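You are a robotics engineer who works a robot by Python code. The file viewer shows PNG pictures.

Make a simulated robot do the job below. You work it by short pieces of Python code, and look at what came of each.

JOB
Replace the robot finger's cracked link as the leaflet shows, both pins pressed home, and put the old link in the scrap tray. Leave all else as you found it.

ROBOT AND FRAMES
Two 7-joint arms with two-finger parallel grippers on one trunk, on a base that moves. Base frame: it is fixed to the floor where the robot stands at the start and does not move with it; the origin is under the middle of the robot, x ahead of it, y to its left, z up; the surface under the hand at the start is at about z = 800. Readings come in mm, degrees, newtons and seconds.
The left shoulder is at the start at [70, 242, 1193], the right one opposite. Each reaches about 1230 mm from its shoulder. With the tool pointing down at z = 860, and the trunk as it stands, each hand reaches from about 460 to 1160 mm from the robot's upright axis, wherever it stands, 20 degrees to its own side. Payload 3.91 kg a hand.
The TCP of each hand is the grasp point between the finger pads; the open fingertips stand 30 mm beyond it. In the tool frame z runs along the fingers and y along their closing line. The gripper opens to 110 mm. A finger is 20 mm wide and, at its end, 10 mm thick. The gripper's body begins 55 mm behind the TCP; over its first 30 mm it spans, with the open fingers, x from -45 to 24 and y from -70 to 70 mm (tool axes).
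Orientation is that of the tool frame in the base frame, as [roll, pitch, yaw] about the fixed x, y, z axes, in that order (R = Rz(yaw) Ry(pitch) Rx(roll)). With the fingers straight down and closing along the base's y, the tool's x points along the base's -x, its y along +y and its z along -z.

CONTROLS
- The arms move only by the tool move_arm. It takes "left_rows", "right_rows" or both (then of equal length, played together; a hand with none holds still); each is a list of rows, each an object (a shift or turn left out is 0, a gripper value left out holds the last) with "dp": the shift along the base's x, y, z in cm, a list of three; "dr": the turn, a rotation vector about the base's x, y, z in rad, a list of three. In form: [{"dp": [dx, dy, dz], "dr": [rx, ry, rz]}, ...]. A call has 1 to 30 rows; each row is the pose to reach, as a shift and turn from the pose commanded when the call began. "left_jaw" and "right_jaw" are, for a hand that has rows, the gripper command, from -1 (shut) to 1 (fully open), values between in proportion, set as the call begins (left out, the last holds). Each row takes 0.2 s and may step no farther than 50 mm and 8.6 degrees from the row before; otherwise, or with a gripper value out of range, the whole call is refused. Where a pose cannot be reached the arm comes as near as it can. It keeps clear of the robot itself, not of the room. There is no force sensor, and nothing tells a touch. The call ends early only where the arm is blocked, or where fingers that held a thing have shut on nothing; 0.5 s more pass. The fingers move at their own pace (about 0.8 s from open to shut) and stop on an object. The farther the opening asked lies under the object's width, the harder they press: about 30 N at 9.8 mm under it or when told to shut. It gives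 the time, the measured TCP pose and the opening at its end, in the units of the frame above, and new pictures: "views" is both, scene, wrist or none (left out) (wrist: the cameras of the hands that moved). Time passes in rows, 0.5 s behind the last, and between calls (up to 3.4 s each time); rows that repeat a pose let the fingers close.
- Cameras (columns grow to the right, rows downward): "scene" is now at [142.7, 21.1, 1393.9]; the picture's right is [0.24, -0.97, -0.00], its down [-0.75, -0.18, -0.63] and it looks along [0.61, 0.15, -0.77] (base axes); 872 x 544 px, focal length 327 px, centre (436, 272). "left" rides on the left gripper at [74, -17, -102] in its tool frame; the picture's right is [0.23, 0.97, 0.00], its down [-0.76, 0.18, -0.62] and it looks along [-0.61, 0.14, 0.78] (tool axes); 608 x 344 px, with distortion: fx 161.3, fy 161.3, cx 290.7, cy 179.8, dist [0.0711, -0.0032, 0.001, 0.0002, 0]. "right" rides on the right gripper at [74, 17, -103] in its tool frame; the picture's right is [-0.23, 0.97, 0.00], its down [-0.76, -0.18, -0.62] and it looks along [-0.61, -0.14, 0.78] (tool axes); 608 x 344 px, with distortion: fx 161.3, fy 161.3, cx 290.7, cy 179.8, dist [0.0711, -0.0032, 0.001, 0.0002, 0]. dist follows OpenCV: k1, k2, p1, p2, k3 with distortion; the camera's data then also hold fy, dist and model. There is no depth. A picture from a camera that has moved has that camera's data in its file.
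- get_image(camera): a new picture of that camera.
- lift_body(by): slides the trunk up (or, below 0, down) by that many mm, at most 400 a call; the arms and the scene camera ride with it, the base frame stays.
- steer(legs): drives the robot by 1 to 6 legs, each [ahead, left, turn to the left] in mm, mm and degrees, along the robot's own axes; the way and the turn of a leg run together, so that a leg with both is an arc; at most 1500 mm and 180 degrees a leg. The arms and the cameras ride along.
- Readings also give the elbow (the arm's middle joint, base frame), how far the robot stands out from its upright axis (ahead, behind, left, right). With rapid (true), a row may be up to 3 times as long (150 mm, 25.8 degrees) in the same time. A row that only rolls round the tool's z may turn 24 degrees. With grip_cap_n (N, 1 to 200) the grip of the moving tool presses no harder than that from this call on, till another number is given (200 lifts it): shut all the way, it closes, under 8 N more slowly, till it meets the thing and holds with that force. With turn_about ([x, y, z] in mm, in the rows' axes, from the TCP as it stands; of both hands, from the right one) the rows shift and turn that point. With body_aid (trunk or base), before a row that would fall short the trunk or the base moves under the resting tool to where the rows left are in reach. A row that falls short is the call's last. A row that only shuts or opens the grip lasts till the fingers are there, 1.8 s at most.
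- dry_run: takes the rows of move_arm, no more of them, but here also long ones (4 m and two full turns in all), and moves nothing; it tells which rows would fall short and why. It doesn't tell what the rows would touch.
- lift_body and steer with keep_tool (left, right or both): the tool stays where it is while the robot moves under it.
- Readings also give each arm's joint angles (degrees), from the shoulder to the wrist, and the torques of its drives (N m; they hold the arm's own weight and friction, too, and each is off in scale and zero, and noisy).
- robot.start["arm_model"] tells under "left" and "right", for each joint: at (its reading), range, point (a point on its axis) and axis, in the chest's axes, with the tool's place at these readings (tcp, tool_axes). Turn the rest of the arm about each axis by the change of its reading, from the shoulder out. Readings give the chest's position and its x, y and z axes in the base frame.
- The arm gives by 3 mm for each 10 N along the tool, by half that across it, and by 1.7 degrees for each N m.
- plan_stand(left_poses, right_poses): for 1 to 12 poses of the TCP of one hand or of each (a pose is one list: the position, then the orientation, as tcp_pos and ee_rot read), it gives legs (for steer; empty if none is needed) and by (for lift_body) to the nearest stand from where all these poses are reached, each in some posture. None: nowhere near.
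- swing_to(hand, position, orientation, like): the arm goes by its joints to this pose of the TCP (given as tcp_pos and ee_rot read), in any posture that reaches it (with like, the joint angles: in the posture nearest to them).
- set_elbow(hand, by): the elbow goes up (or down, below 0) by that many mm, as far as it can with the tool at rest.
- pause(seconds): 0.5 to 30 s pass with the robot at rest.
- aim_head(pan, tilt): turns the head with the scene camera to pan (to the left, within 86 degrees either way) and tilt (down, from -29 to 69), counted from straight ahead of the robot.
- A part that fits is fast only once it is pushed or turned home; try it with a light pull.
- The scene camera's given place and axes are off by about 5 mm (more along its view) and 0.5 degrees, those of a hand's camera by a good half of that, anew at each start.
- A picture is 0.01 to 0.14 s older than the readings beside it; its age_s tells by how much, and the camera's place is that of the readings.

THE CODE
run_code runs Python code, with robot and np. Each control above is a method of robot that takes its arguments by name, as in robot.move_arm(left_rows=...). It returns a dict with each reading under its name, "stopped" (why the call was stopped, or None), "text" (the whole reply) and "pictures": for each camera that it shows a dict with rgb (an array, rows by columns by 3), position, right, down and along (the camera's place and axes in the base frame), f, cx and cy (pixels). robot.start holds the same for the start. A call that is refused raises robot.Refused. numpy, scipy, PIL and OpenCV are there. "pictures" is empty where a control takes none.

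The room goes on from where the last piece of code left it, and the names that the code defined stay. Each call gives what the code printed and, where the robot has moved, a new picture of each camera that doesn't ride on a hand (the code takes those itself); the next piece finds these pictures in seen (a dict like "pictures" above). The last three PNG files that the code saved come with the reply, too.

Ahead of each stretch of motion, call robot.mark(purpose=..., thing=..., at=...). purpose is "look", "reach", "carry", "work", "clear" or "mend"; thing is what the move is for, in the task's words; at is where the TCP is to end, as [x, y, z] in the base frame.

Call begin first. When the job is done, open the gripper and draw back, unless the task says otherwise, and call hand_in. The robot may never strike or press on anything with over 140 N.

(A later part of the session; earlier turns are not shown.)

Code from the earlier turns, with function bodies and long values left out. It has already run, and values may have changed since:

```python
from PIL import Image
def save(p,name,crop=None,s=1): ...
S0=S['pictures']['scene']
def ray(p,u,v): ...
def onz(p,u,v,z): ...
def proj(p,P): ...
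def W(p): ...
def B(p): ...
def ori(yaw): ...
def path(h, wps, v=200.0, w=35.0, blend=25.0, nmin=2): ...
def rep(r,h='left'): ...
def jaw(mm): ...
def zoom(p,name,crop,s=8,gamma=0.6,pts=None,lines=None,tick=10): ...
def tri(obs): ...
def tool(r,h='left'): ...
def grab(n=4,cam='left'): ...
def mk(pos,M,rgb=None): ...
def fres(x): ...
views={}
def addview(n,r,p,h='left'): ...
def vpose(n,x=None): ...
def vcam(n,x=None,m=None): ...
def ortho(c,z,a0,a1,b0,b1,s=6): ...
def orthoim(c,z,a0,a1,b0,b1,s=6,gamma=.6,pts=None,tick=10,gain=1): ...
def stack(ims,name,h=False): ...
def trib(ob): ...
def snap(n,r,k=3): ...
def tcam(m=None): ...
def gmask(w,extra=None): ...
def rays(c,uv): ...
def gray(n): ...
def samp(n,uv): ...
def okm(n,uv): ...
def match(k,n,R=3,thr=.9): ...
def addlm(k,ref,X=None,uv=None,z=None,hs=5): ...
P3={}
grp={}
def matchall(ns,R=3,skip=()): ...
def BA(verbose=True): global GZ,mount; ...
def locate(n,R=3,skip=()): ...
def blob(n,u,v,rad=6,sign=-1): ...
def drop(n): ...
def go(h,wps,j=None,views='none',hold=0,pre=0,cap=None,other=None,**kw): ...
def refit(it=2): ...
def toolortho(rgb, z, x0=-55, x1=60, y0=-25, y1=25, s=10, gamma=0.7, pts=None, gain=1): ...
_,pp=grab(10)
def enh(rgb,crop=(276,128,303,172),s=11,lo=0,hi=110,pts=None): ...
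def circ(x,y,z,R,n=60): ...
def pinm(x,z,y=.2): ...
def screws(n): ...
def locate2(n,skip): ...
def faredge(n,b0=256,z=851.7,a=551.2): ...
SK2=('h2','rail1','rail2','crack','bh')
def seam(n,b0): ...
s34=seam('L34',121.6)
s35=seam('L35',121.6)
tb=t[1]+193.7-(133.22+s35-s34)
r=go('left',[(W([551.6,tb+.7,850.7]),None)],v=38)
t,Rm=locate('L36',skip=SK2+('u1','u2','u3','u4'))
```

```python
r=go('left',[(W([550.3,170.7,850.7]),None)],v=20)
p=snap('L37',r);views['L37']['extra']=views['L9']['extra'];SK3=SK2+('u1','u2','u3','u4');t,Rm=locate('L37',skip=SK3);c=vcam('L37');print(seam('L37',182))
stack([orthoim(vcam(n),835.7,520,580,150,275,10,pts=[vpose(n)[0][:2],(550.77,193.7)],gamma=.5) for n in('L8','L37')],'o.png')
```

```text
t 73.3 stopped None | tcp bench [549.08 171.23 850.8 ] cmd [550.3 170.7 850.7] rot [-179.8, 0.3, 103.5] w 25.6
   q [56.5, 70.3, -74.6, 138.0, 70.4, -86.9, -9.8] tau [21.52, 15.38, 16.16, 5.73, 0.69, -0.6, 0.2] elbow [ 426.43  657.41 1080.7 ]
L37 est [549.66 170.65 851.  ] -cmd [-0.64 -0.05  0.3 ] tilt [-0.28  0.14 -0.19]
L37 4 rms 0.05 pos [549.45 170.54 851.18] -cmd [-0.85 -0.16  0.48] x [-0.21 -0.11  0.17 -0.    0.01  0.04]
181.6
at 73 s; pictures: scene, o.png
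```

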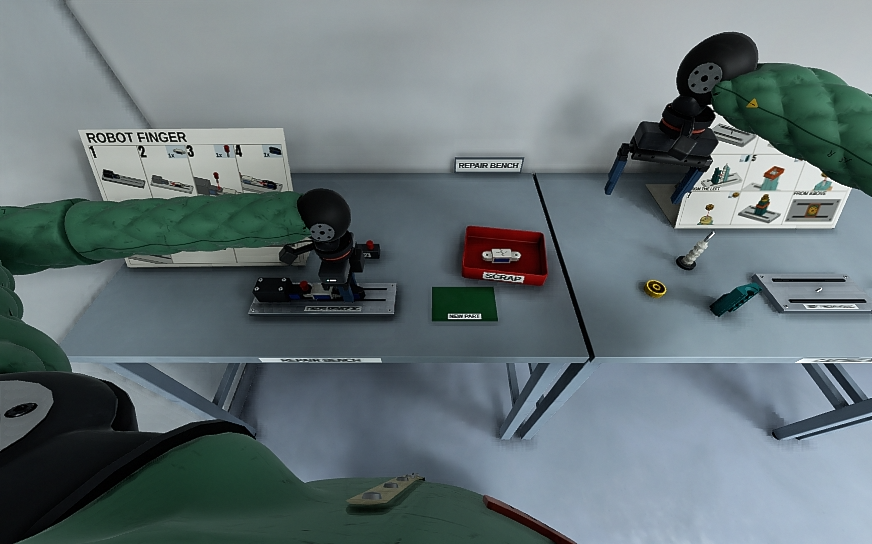

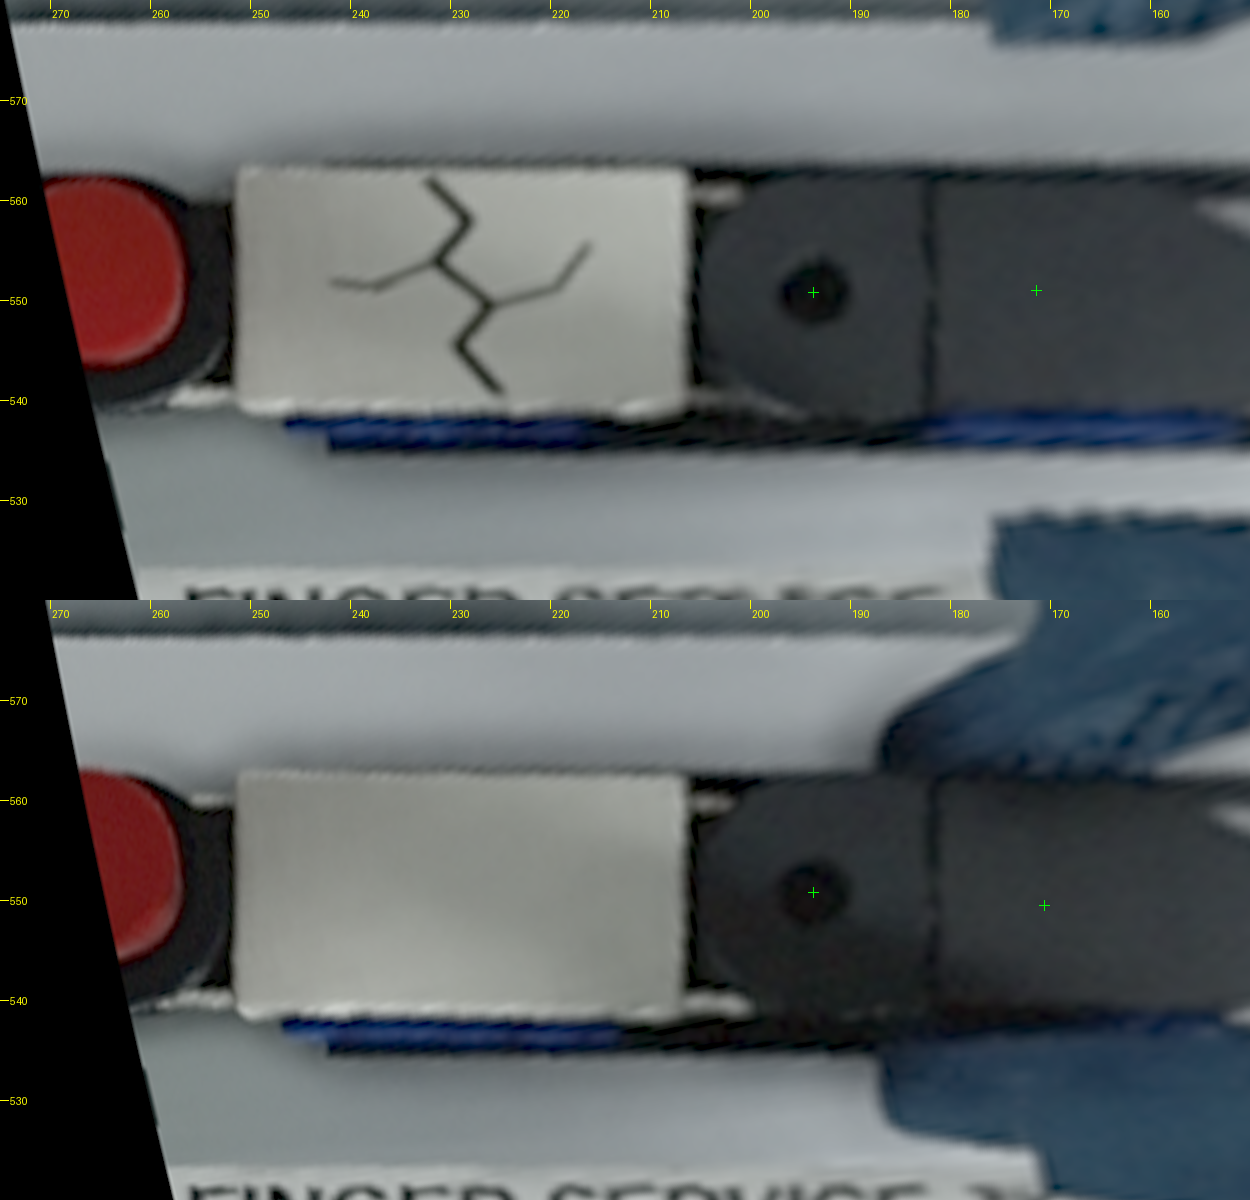

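```python
robot.mark(purpose='clear',thing='fingertip',at=W([550,170,885]).tolist())
r=go('left',[],j=jaw(38),pre=1,cap=200)
p=snap('L38',r);views['L38']['extra']=views['L9']['extra'];t,Rm=locate('L38',skip=SK3);c=vcam('L38')
TH2=onz(c,*blob('L38',*proj(c,[550.8,193.6,835.7])[0],5.5),835.7);print('tip hole',TH2)
im1=orthoim(c,835.7,520,580,150,275,10,pts=[TH2[:2]],gamma=.5)
robot.mark(purpose='reach',thing='fingertip pin in the pin block',at=W([681.2,143.8,862]).tolist())
r=go('left',[(W([550.3,170.7,892]),None),(W([683,144,892]),None),(W([683,144,861]),None)],v=140,blend=16)
p=snap('L39',r);c=vcam('L39');u=blob('L39',*proj(c,P3['h1'])[0],7.5);d=P3['h1']-onz(c,*u,P3['h1'][2]);print('corr',d);views['L39']['x'][:3]=d
c=vcam('L39');t,Rm=vpose('L39');print(t)
stack([im1,orthoim(c,841.7,655,705,110,220,10,pts=[t[:2]],gamma=.5)],'o.png')
```

```text
t 73.9 stopped None | tcp bench [547.11 171.19 851.2 ] cmd [550.3 170.7 850.7] rot [179.7, 0.2, 103.4] w 37.7
   q [56.4, 70.5, -74.6, 138.4, 69.9, -86.8, -9.6] tau [20.67, 15.82, 16.16, 5.11, 0.68, -0.62, 0.06] elbow [ 422.25  659.25 1084.5 ]
L38 est [548.42 171.11 852.41] -cmd [-1.88  0.41  1.71] tilt [-0.25 -0.38 -0.26]
L38 5 rms 0.07 pos [547.93 170.74 851.86] -cmd [-2.37  0.04  1.16] x [-0.49 -0.38 -0.55 -0.    0.02  0.06]
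tip hole [550.65 193.48 835.7 ]
t 75.9 stopped None | tcp bench [680.95 144.74 860.8 ] cmd [683. 144. 861.] rot [179.8, 0.2, 103.4] w 37.7
   q [61.2, 62.4, -72.5, 122.4, 74.1, -89.4, -18.5] tau [28.86, 13.74, 19.3, 4.63, 0.47, -0.53, 0.1] elbow [ 477.25  611.67 1066.8 ]
L39 est [681.54 143.99 861.9 ] -cmd [-1.46 -0.01  0.9 ] tilt [-0.29 -0.28 -0.25]
corr [-0.02 -0.44  0.  ]
[681.52 143.55 861.9 ]
at 76 s; pictures: scene, o.png
```

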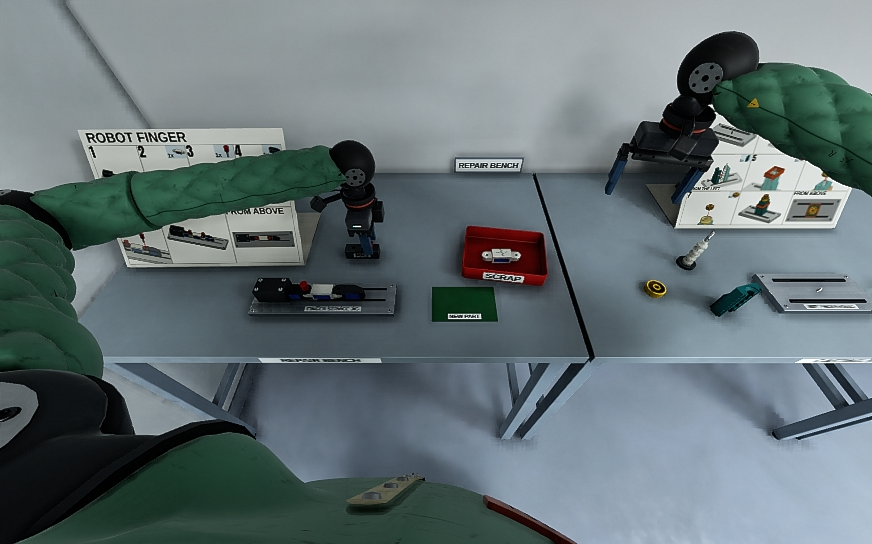

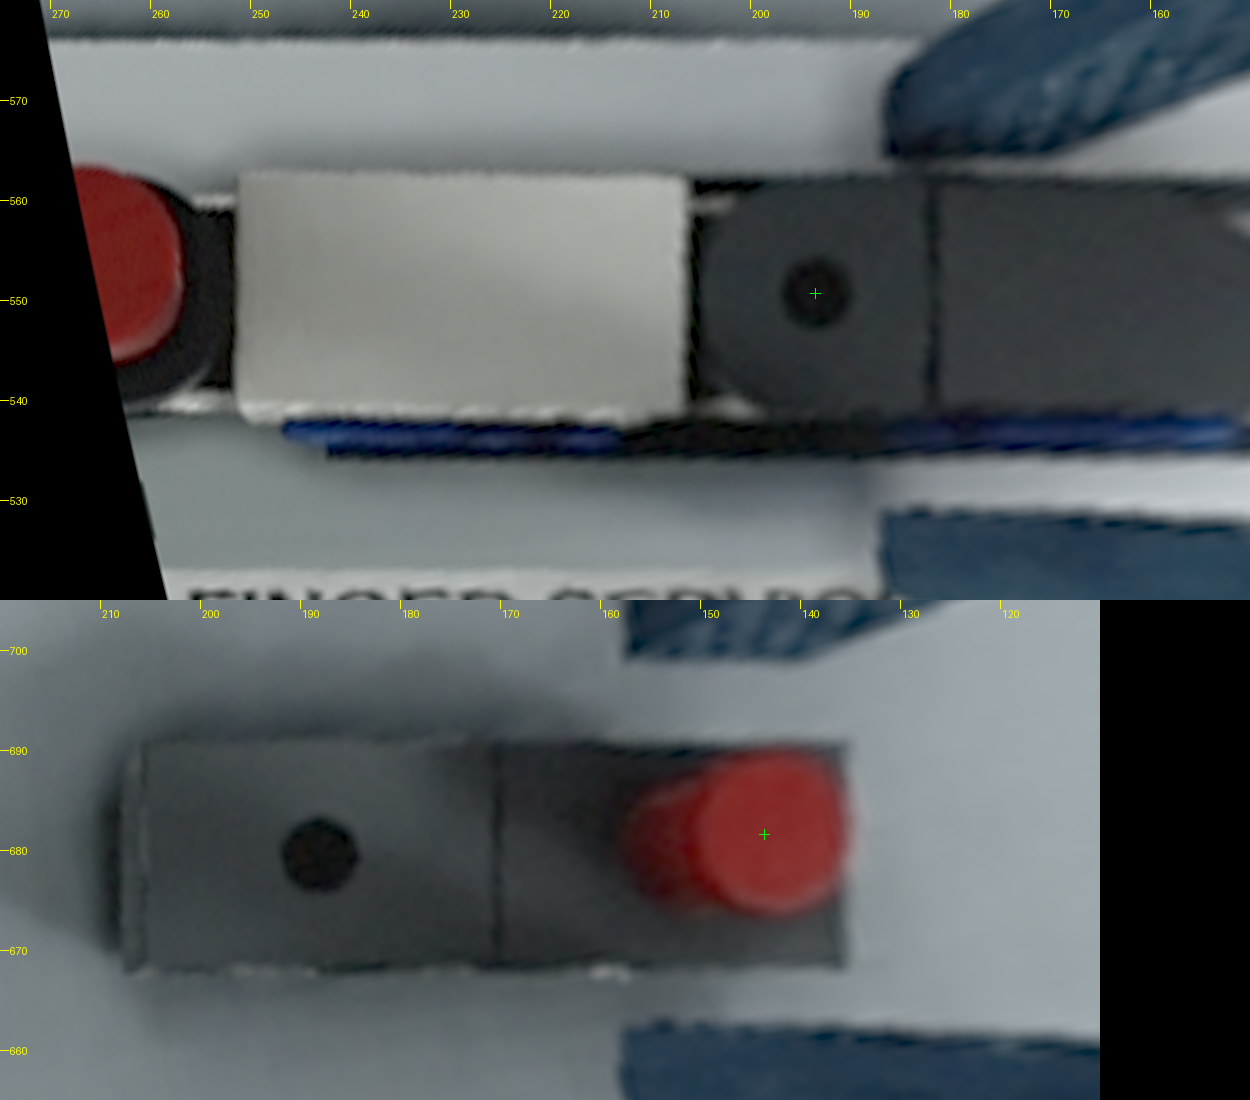

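```python
drop('L39')
r=go('left',[],j=-1,pre=1)
assert 12<r['left_gripper_width']<17
robot.mark(purpose='carry',thing='fingertip pin to the fingertip joint',at=W([550.6,193.6,900]).tolist())
r=go('left',[(W([683,144,912]),None),(W([552.1,193.9,912]),None),(W([552.1,193.9,901]),None)],v=90,blend=10)
p=snap('L40',r,6);SK4=('rail1','rail2','crack','bh','u1','u2','u3','u4');t,Rm=locate('L40',skip=SK4);c=vcam('L40')
zoom(p,'l.png',(260,115,320,175),16,tick=5,pts=proj(c,[TH2,t+Rm@[0,0.2,60],t+Rm@[0,0.2,20]]),gamma=.5)
print(t+Rm@[0,0.2,60],TH2)
stack([enh(x) for x in (views['L5']['rgb'],pp['rgb'],p['rgb'])],'o.png',True)
```

```text
t 76.7 stopped None | tcp bench [681.28 143.12 860.5 ] cmd [683. 144. 861.] rot [179.8, 0.2, 103.4] w 14.0
   q [61.2, 62.3, -72.5, 122.4, 74.1, -89.4, -18.5] tau [29.15, 13.32, 18.78, 4.54, 0.72, -0.54, 0.14] elbow [ 480.33  611.64 1065.2 ]
t 80.2 stopped None | tcp bench [550.5  192.29 899.4 ] cmd [552.1 193.9 901. ] rot [179.8, 0.3, 103.4] w 14.0
   q [59.6, 74.1, -71.5, 140.0, 76.1, -88.7, -11.9] tau [20.07, 14.77, 16.68, 3.92, 0.66, -0.63, 0.26] elbow [ 405.19  676.69 1112.2 ]
L40 est [551.27 192.39 900.81] -cmd [-0.83 -1.51 -0.19] tilt [-0.29 -0.21 -0.22]
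L40 8 rms 0.10 pos [550.73 192.81 901.07] -cmd [-1.37 -1.09  0.07] x [-0.55  0.43  0.26  0.    0.01  0.05]
[551.13 192.51 841.07] [550.65 193.48 835.7 ]
at 80 s; pictures: scene, l.png, o.png
```

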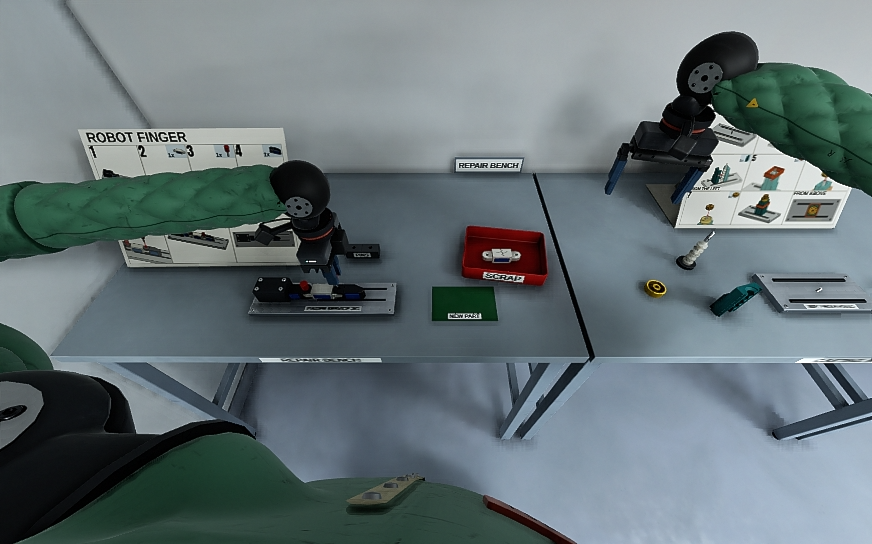

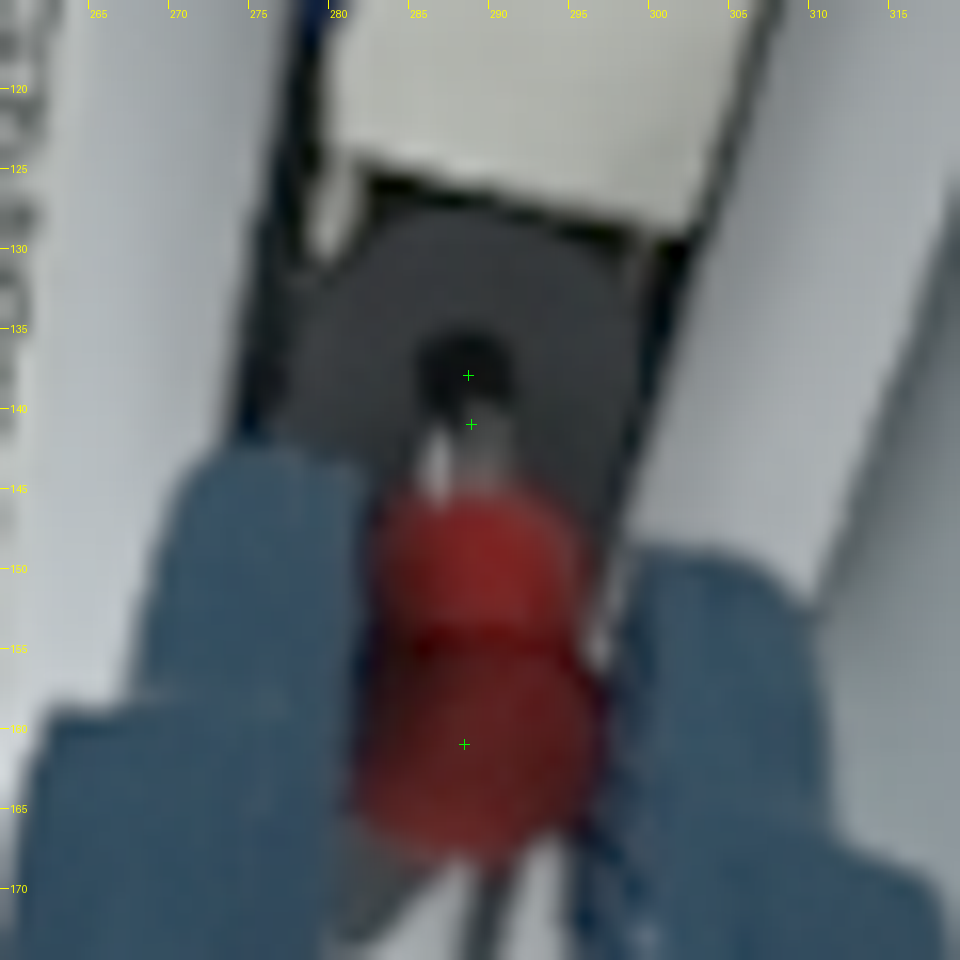

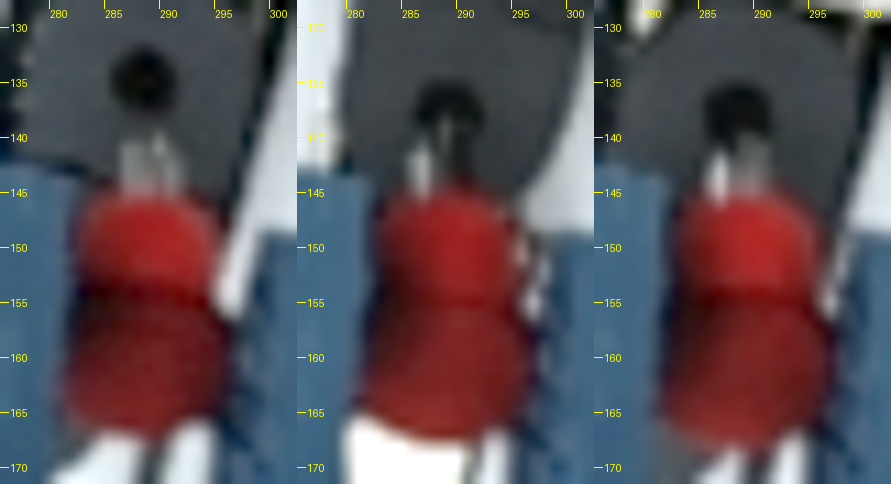

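```python
robot.mark(purpose='work',thing='press the fingertip pin home',at=W([550.6,193.6,871]).tolist())
r=go('left',[(W([551.6,194.7,897.5]),None),(W([551.6,194.6,880]),None)],v=20,blend=1.5)
p=snap('L41',r,4);t,Rm=locate('L41',skip=SK4);c=vcam('L41')
stack([enh(views[n]['rgb'],(268,120,310,185)) for n in('L40','L41','L4')],'o.png',True)
```

```text
t 81.9 stopped None | tcp bench [549.21 193.33 882.9 ] cmd [551.6 194.6 880. ] rot [179.9, 0.3, 103.5] w 14.0
   q [58.0, 74.1, -72.3, 139.4, 74.0, -87.3, -12.2] tau [18.07, 16.02, 15.86, 3.53, 0.39, -0.74, 0.14] elbow [ 399.89  679.42 1108.5 ]
L41 est [549.7  193.26 883.36] -cmd [-1.9  -1.34  3.36] tilt [-0.38 -0.22 -0.16]
L41 8 rms 0.07 pos [550.11 193.75 882.97] -cmd [-1.49 -0.85  2.97] x [ 0.41  0.49 -0.38  0.    0.   -0.01]
at 82 s; pictures: scene, o.png
```

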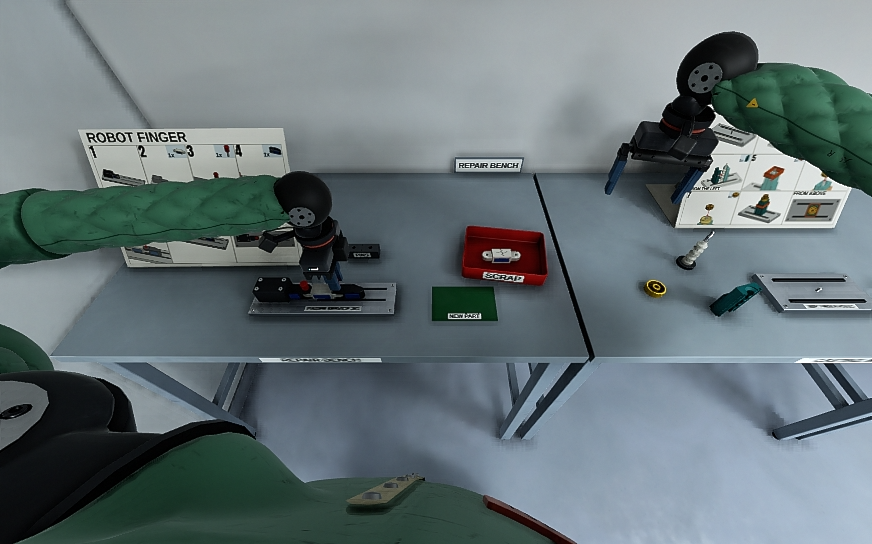

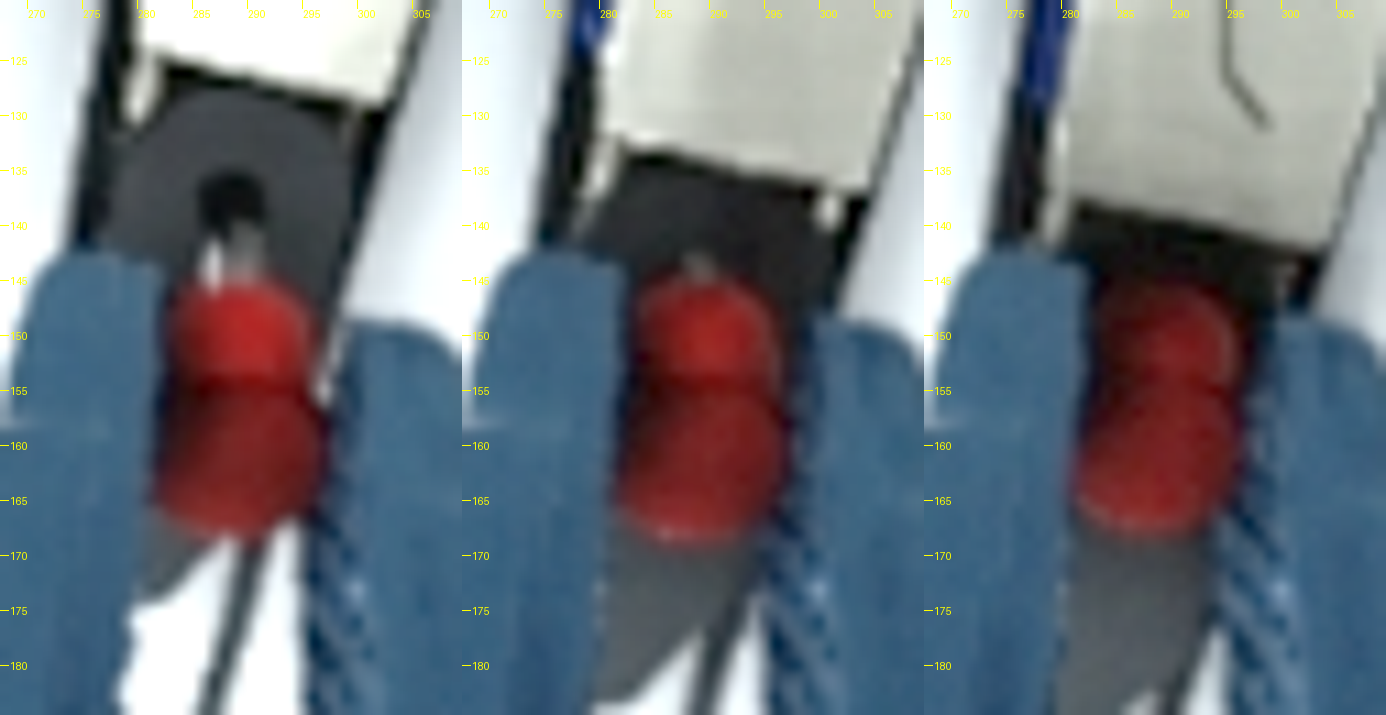

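```python
r=go('left',[(W([551.7,194.6,862]),None)],v=16,hold=1)
p=snap('L42',r,4);t,Rm=locate('L42',skip=SK4);c=vcam('L42')
stack([orthoim(vcam(n),851.7,535,567,170,245,16,gamma=.5) for n in('L3','L4','L42')],'o2.png')
```

```text
t 83.6 stopped None | tcp bench [549.3  194.13 870.3 ] cmd [551.7 194.6 862. ] rot [179.6, 0.2, 103.5] w 14.1
   q [56.9, 73.8, -72.9, 138.9, 72.3, -86.6, -12.3] tau [12.7, 15.47, 9.23, 2.03, 0.74, -0.65, 0.18] elbow [ 404.76  679.57 1099.9 ]
L42 est [549.57 194.19 870.37] -cmd [-2.13 -0.41  8.37] tilt [-0.19 -0.38 -0.21]
L42 9 rms 0.07 pos [550.08 193.61 870.16] -cmd [-1.62 -0.99  8.16] x [ 0.51 -0.58 -0.21 -0.    0.    0.03]
at 84 s; pictures: scene, o2.png
```

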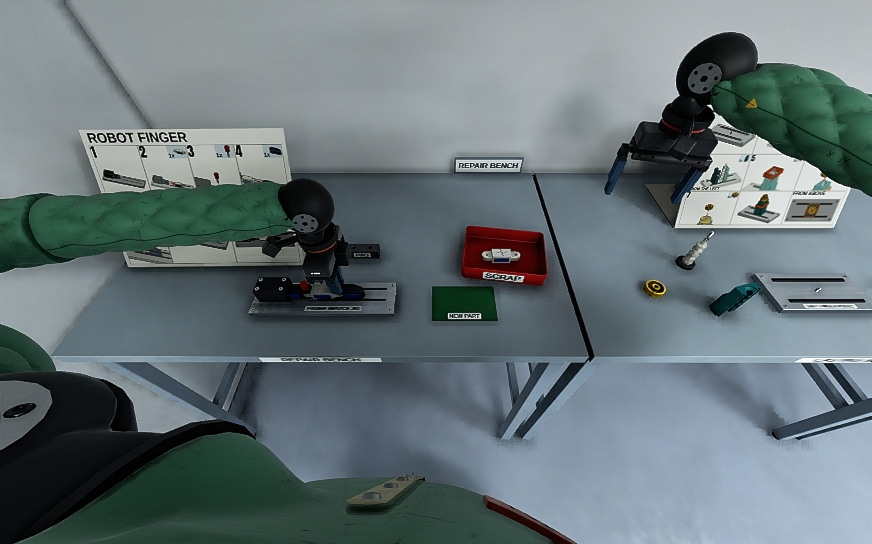

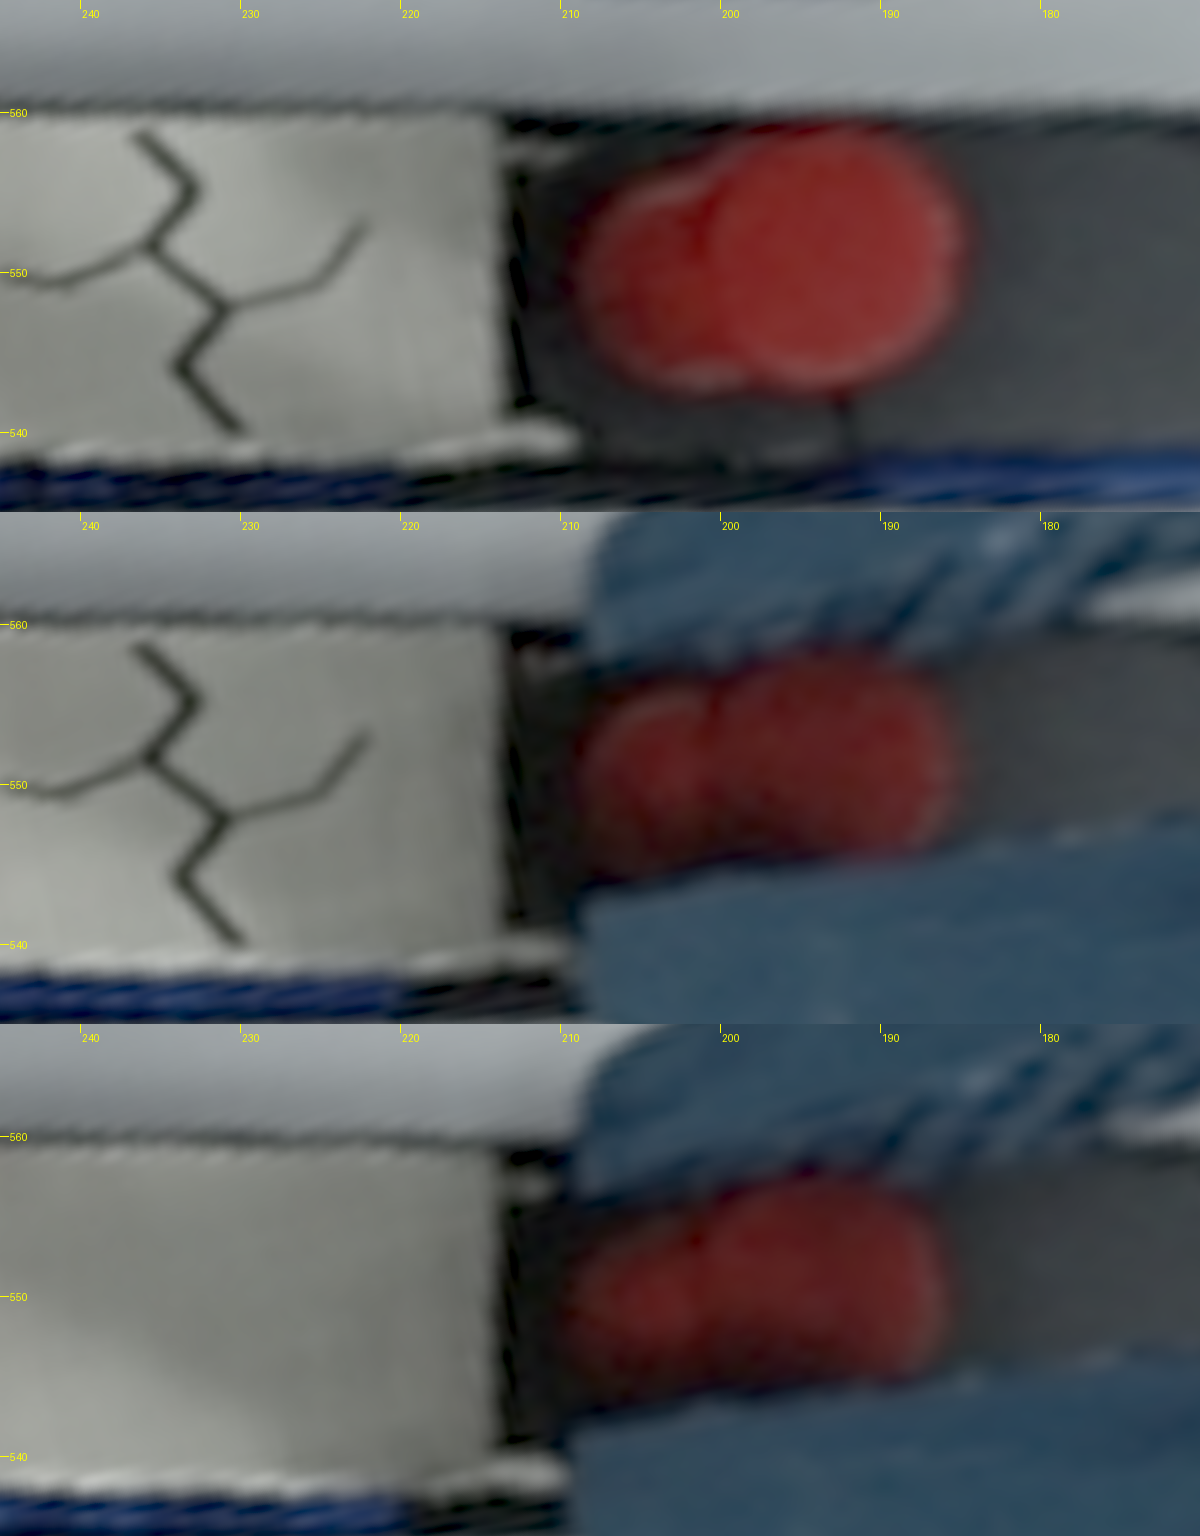

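```python
robot.mark(purpose='work',thing='light pull on the fingertip pin',at=W([550.6,193.6,876]).tolist())
r=go('left',[(W([551.7,194.6,868.5]),None)],v=30)
r=go('left',[(W([551.7,194.6,876]),None)],v=14,cap=2.5,j=-1,pre=2)
p=snap('L43',r,4);t,Rm=locate('L43',skip=SK4)
stack([orthoim(vcam(n),851.7,535,567,170,280,12,gamma=.5) for n in('L4','L42','L43')],'o2.png')
```

```text
t 84.4 stopped None | tcp bench [549.55 194.27 870.3 ] cmd [551.7 194.6 868.5] rot [-180.0, 0.3, 103.5] w 14.0
   q [56.9, 73.8, -72.8, 139.0, 72.6, -86.6, -12.3] tau [18.34, 17.63, 15.79, 4.61, 0.53, -0.88, 0.11] elbow [ 404.76  679.57 1099.9 ]
t 86.2 stopped None | tcp bench [549.26 194.34 877.2 ] cmd [551.7 194.6 876. ] rot [-179.9, -0.1, 103.5] w 15.3
   q [57.4, 73.7, -72.4, 139.1, 73.5, -87.6, -12.1] tau [20.78, 15.71, 17.55, 5.0, 0.64, -0.47, 0.15] elbow [ 403.85  674.96 1102.6 ]
L43 est [550.13 193.44 877.57] -cmd [-1.57 -1.16  1.57] tilt [ 0.07  0.04 -0.16]
L43 8 rms 0.07 pos [550.35 193.35 877.15] -cmd [-1.35 -1.25  1.15] x [ 0.22 -0.08 -0.42 -0.    0.01 -0.02]
at 86 s; pictures: scene, o2.png
```

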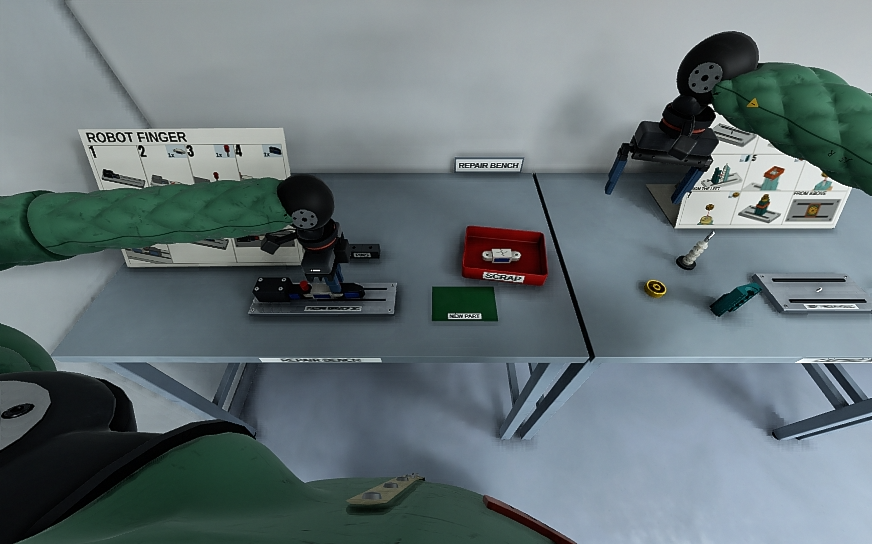

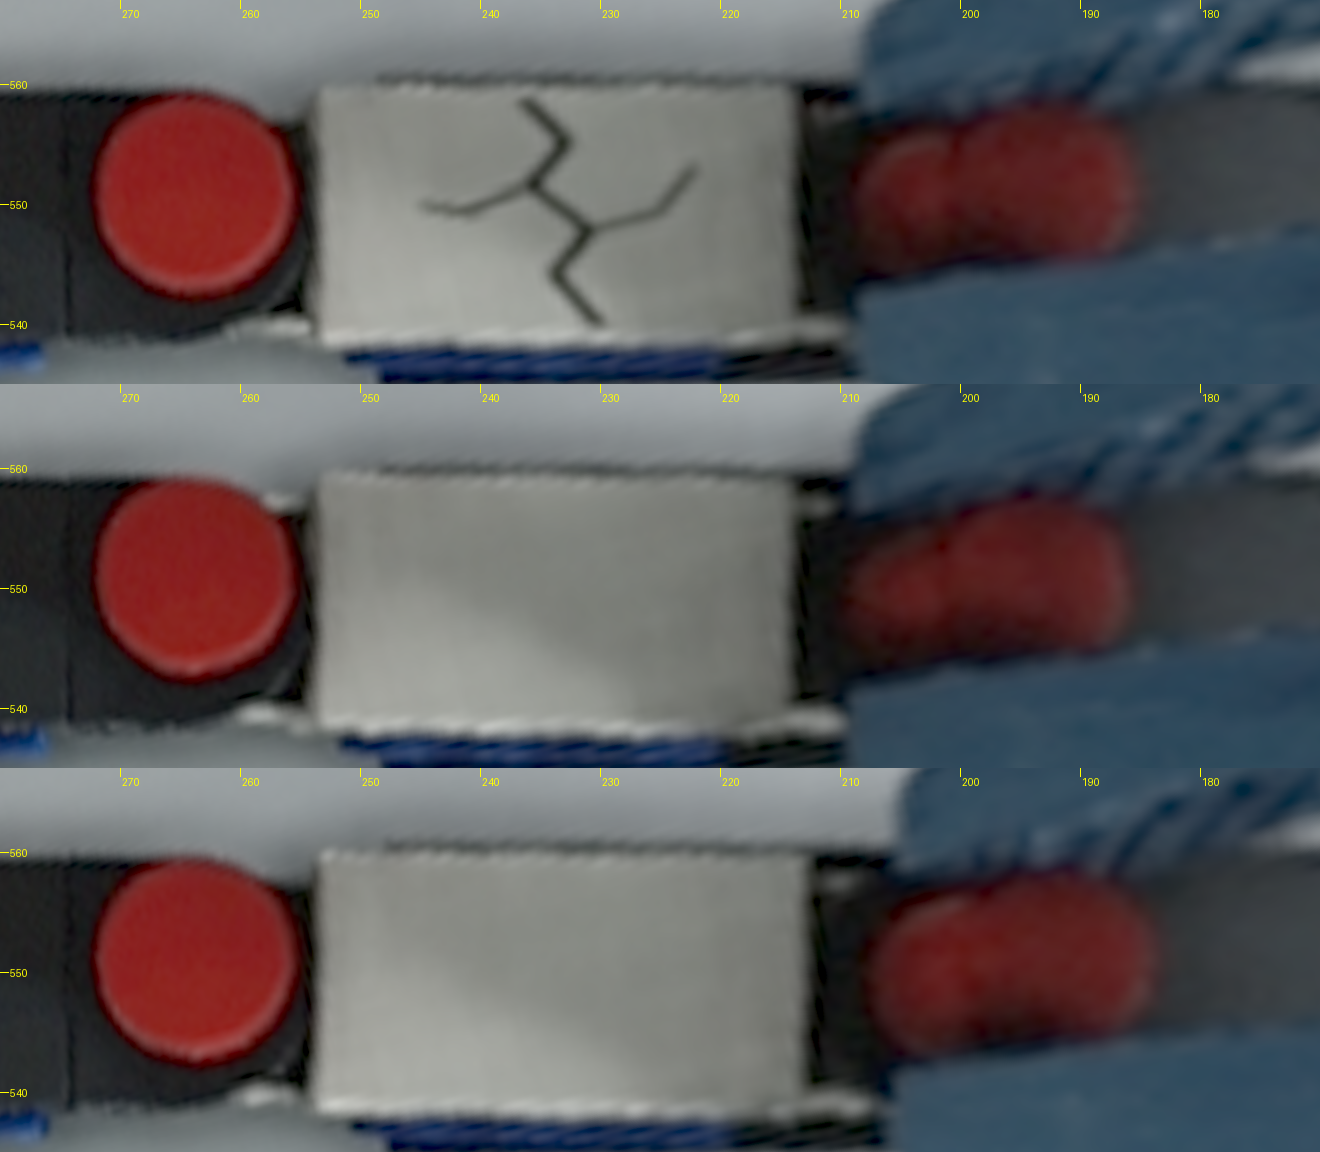

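```python
robot.mark(purpose='clear',thing='repaired robot finger',at=W([570,150,1000]).tolist())
r=go('left',[],j=jaw(40),pre=1,cap=200)
p=snap('L44',r,5);t,Rm=locate('L44',skip=SK4)
stack([orthoim(vcam(n),851.7,528,572,150,280,10,gamma=.5) for n in('L3','L44')],'o2.png')
for n in('L3','L44'):
    for b in(193.5,263.6):
        o=ortho(vcam(n),851.7,538,564,b-13,b+20,10);m=(o[:,:,0]-o[:,:,1]);m=m>.35*np.percentile(m,95);ys,xs=np.nonzero(m)
        print(n,b,'a',(564-ys.mean()/10).round(2),'b',(b+20-xs.mean()/10).round(2),'ext',b+20-xs.min()/10,b+20-xs.max()/10,'area',m.sum()/100)
```

```text
t 87.0 stopped None | tcp bench [549.84 194.2  878.4 ] cmd [551.7 194.6 876. ] rot [-179.8, 0.0, 103.5] w 40.8
   q [57.5, 73.7, -72.3, 139.1, 73.7, -87.6, -12.2] tau [19.65, 15.38, 16.43, 4.13, 0.63, -0.57, 0.17] elbow [ 403.02  675.78 1103.8 ]
L44 est [550.35 193.81 878.52] -cmd [-1.35 -0.79  2.52] tilt [ 0.01  0.14 -0.23]
L44 7 rms 0.05 pos [550.63 193.79 877.83] -cmd [-1.07 -0.81  1.83] x [ 0.28 -0.02 -0.69 -0.    0.01  0.02]
L3 193.5 a 550.62 b 195.76 ext 207.5 184.8 area 290.09
L3 263.6 a 550.76 b 263.95 ext 272.1 255.70000000000002 area 217.35
L44 193.5 a 550.42 b 195.86 ext 207.0 185.2 area 285.19
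L44 263.6 a 551.1 b 263.88 ext 272.0 255.60000000000002 area 220.19
at 87 s; pictures: scene, o2.png
```

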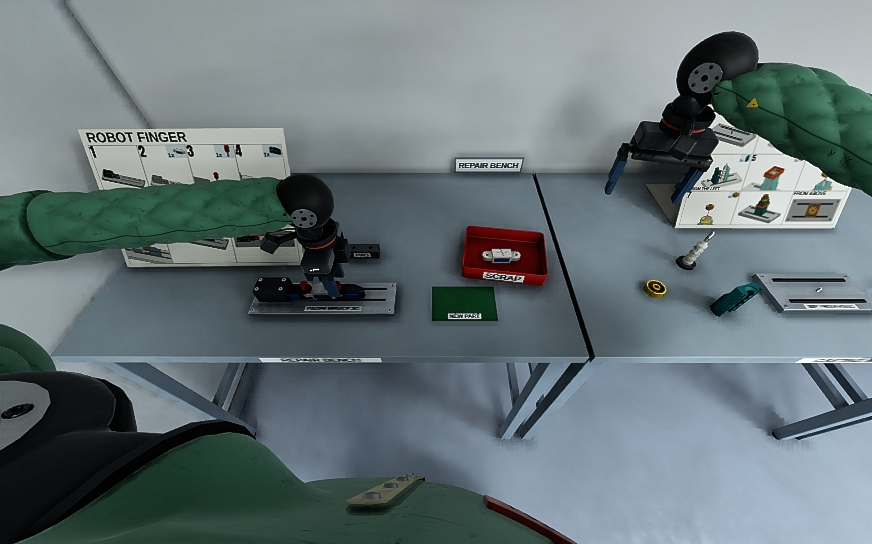

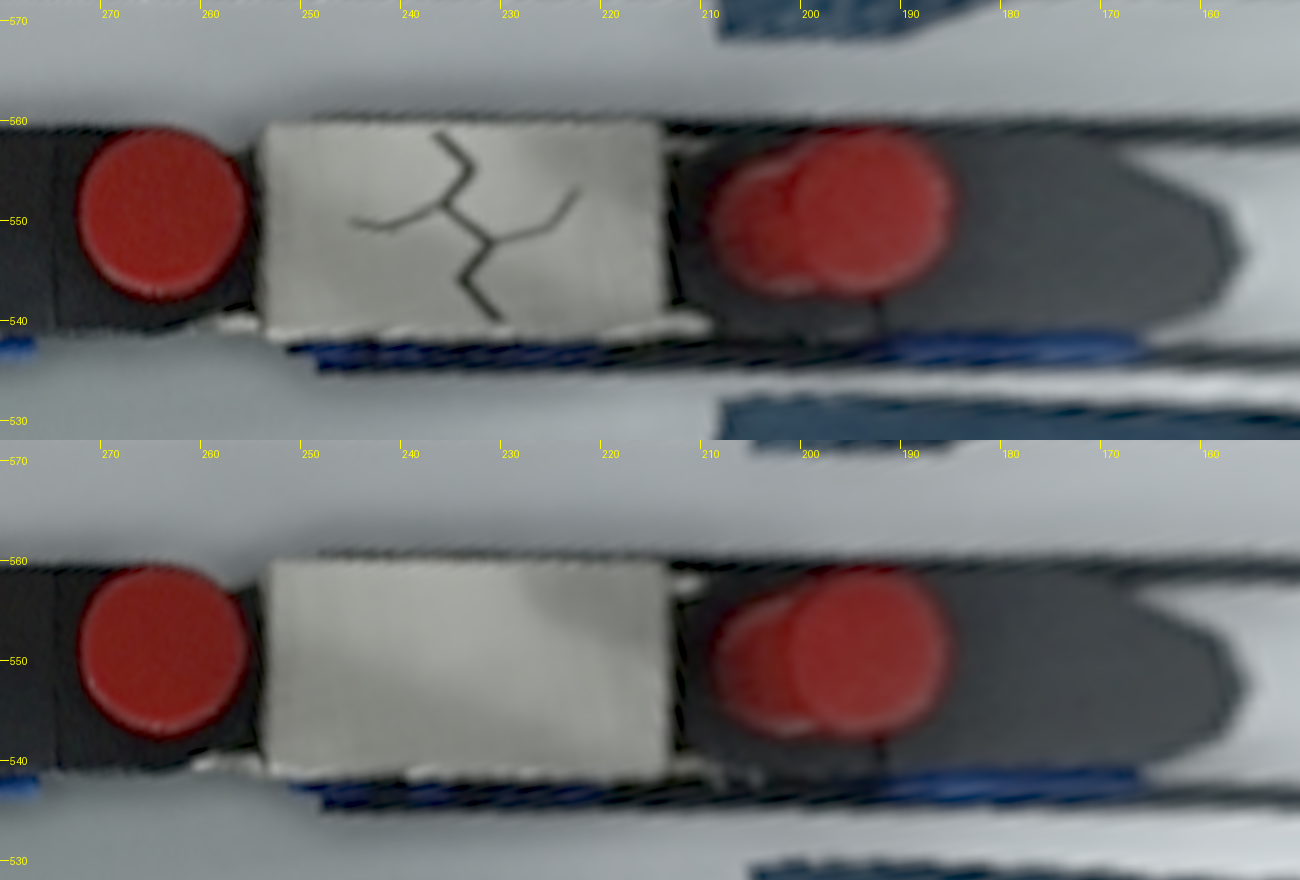

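```python
r=go('left',[(W([552,194.6,930]),None),(W([575,165,1005]),None)],v=150,j=1)
_,pe=grab(4,'scene');_,pl=grab(2)
ims=[]
for x in(S0,pe):
    im=Image.fromarray((255*(np.asarray(x['rgb'],float)/255)**.7).astype(np.uint8)).crop((235,218,565,330));ims.append(im.resize((im.width*4,im.height*4),Image.LANCZOS))
stack(ims,'s.png');save(pl,'l.png',s=2)
```

```text
t 88.8 stopped None | tcp bench [ 573.22  164.31 1004.1 ] cmd [ 575.  165. 1005.] rot [179.9, 0.0, 103.5] w 109.9
   q [68.4, 69.2, -65.2, 138.3, 87.8, -98.4, -9.2] tau [23.12, 10.65, 16.68, 0.21, 0.51, -0.48, 0.18] elbow [ 451.31  646.71 1126.5 ]
at 89 s; pictures: scene, s.png, l.png
```

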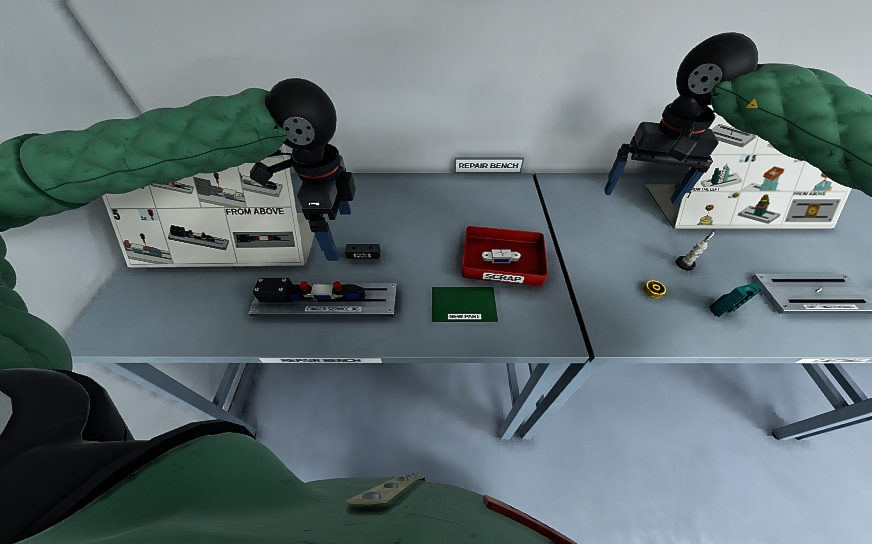

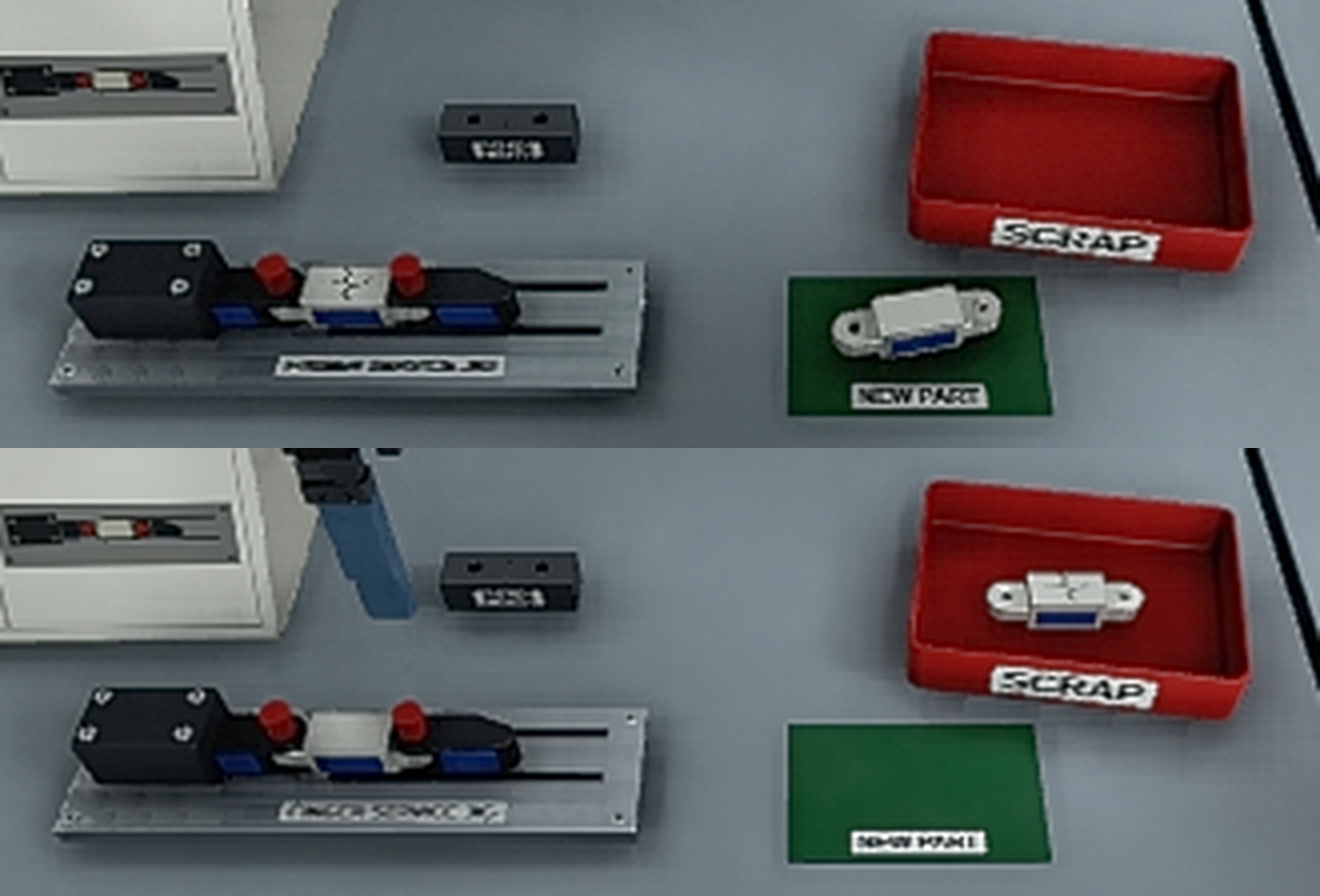

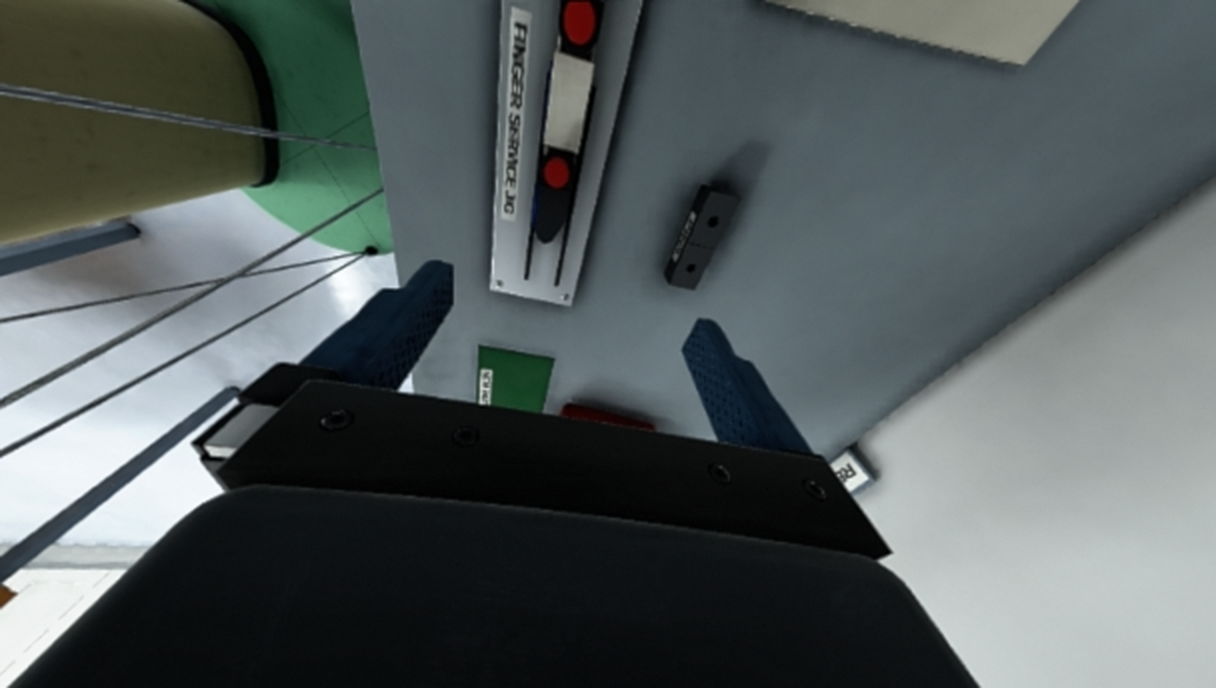

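Request:
hand_in()

```text
Handed in.
```

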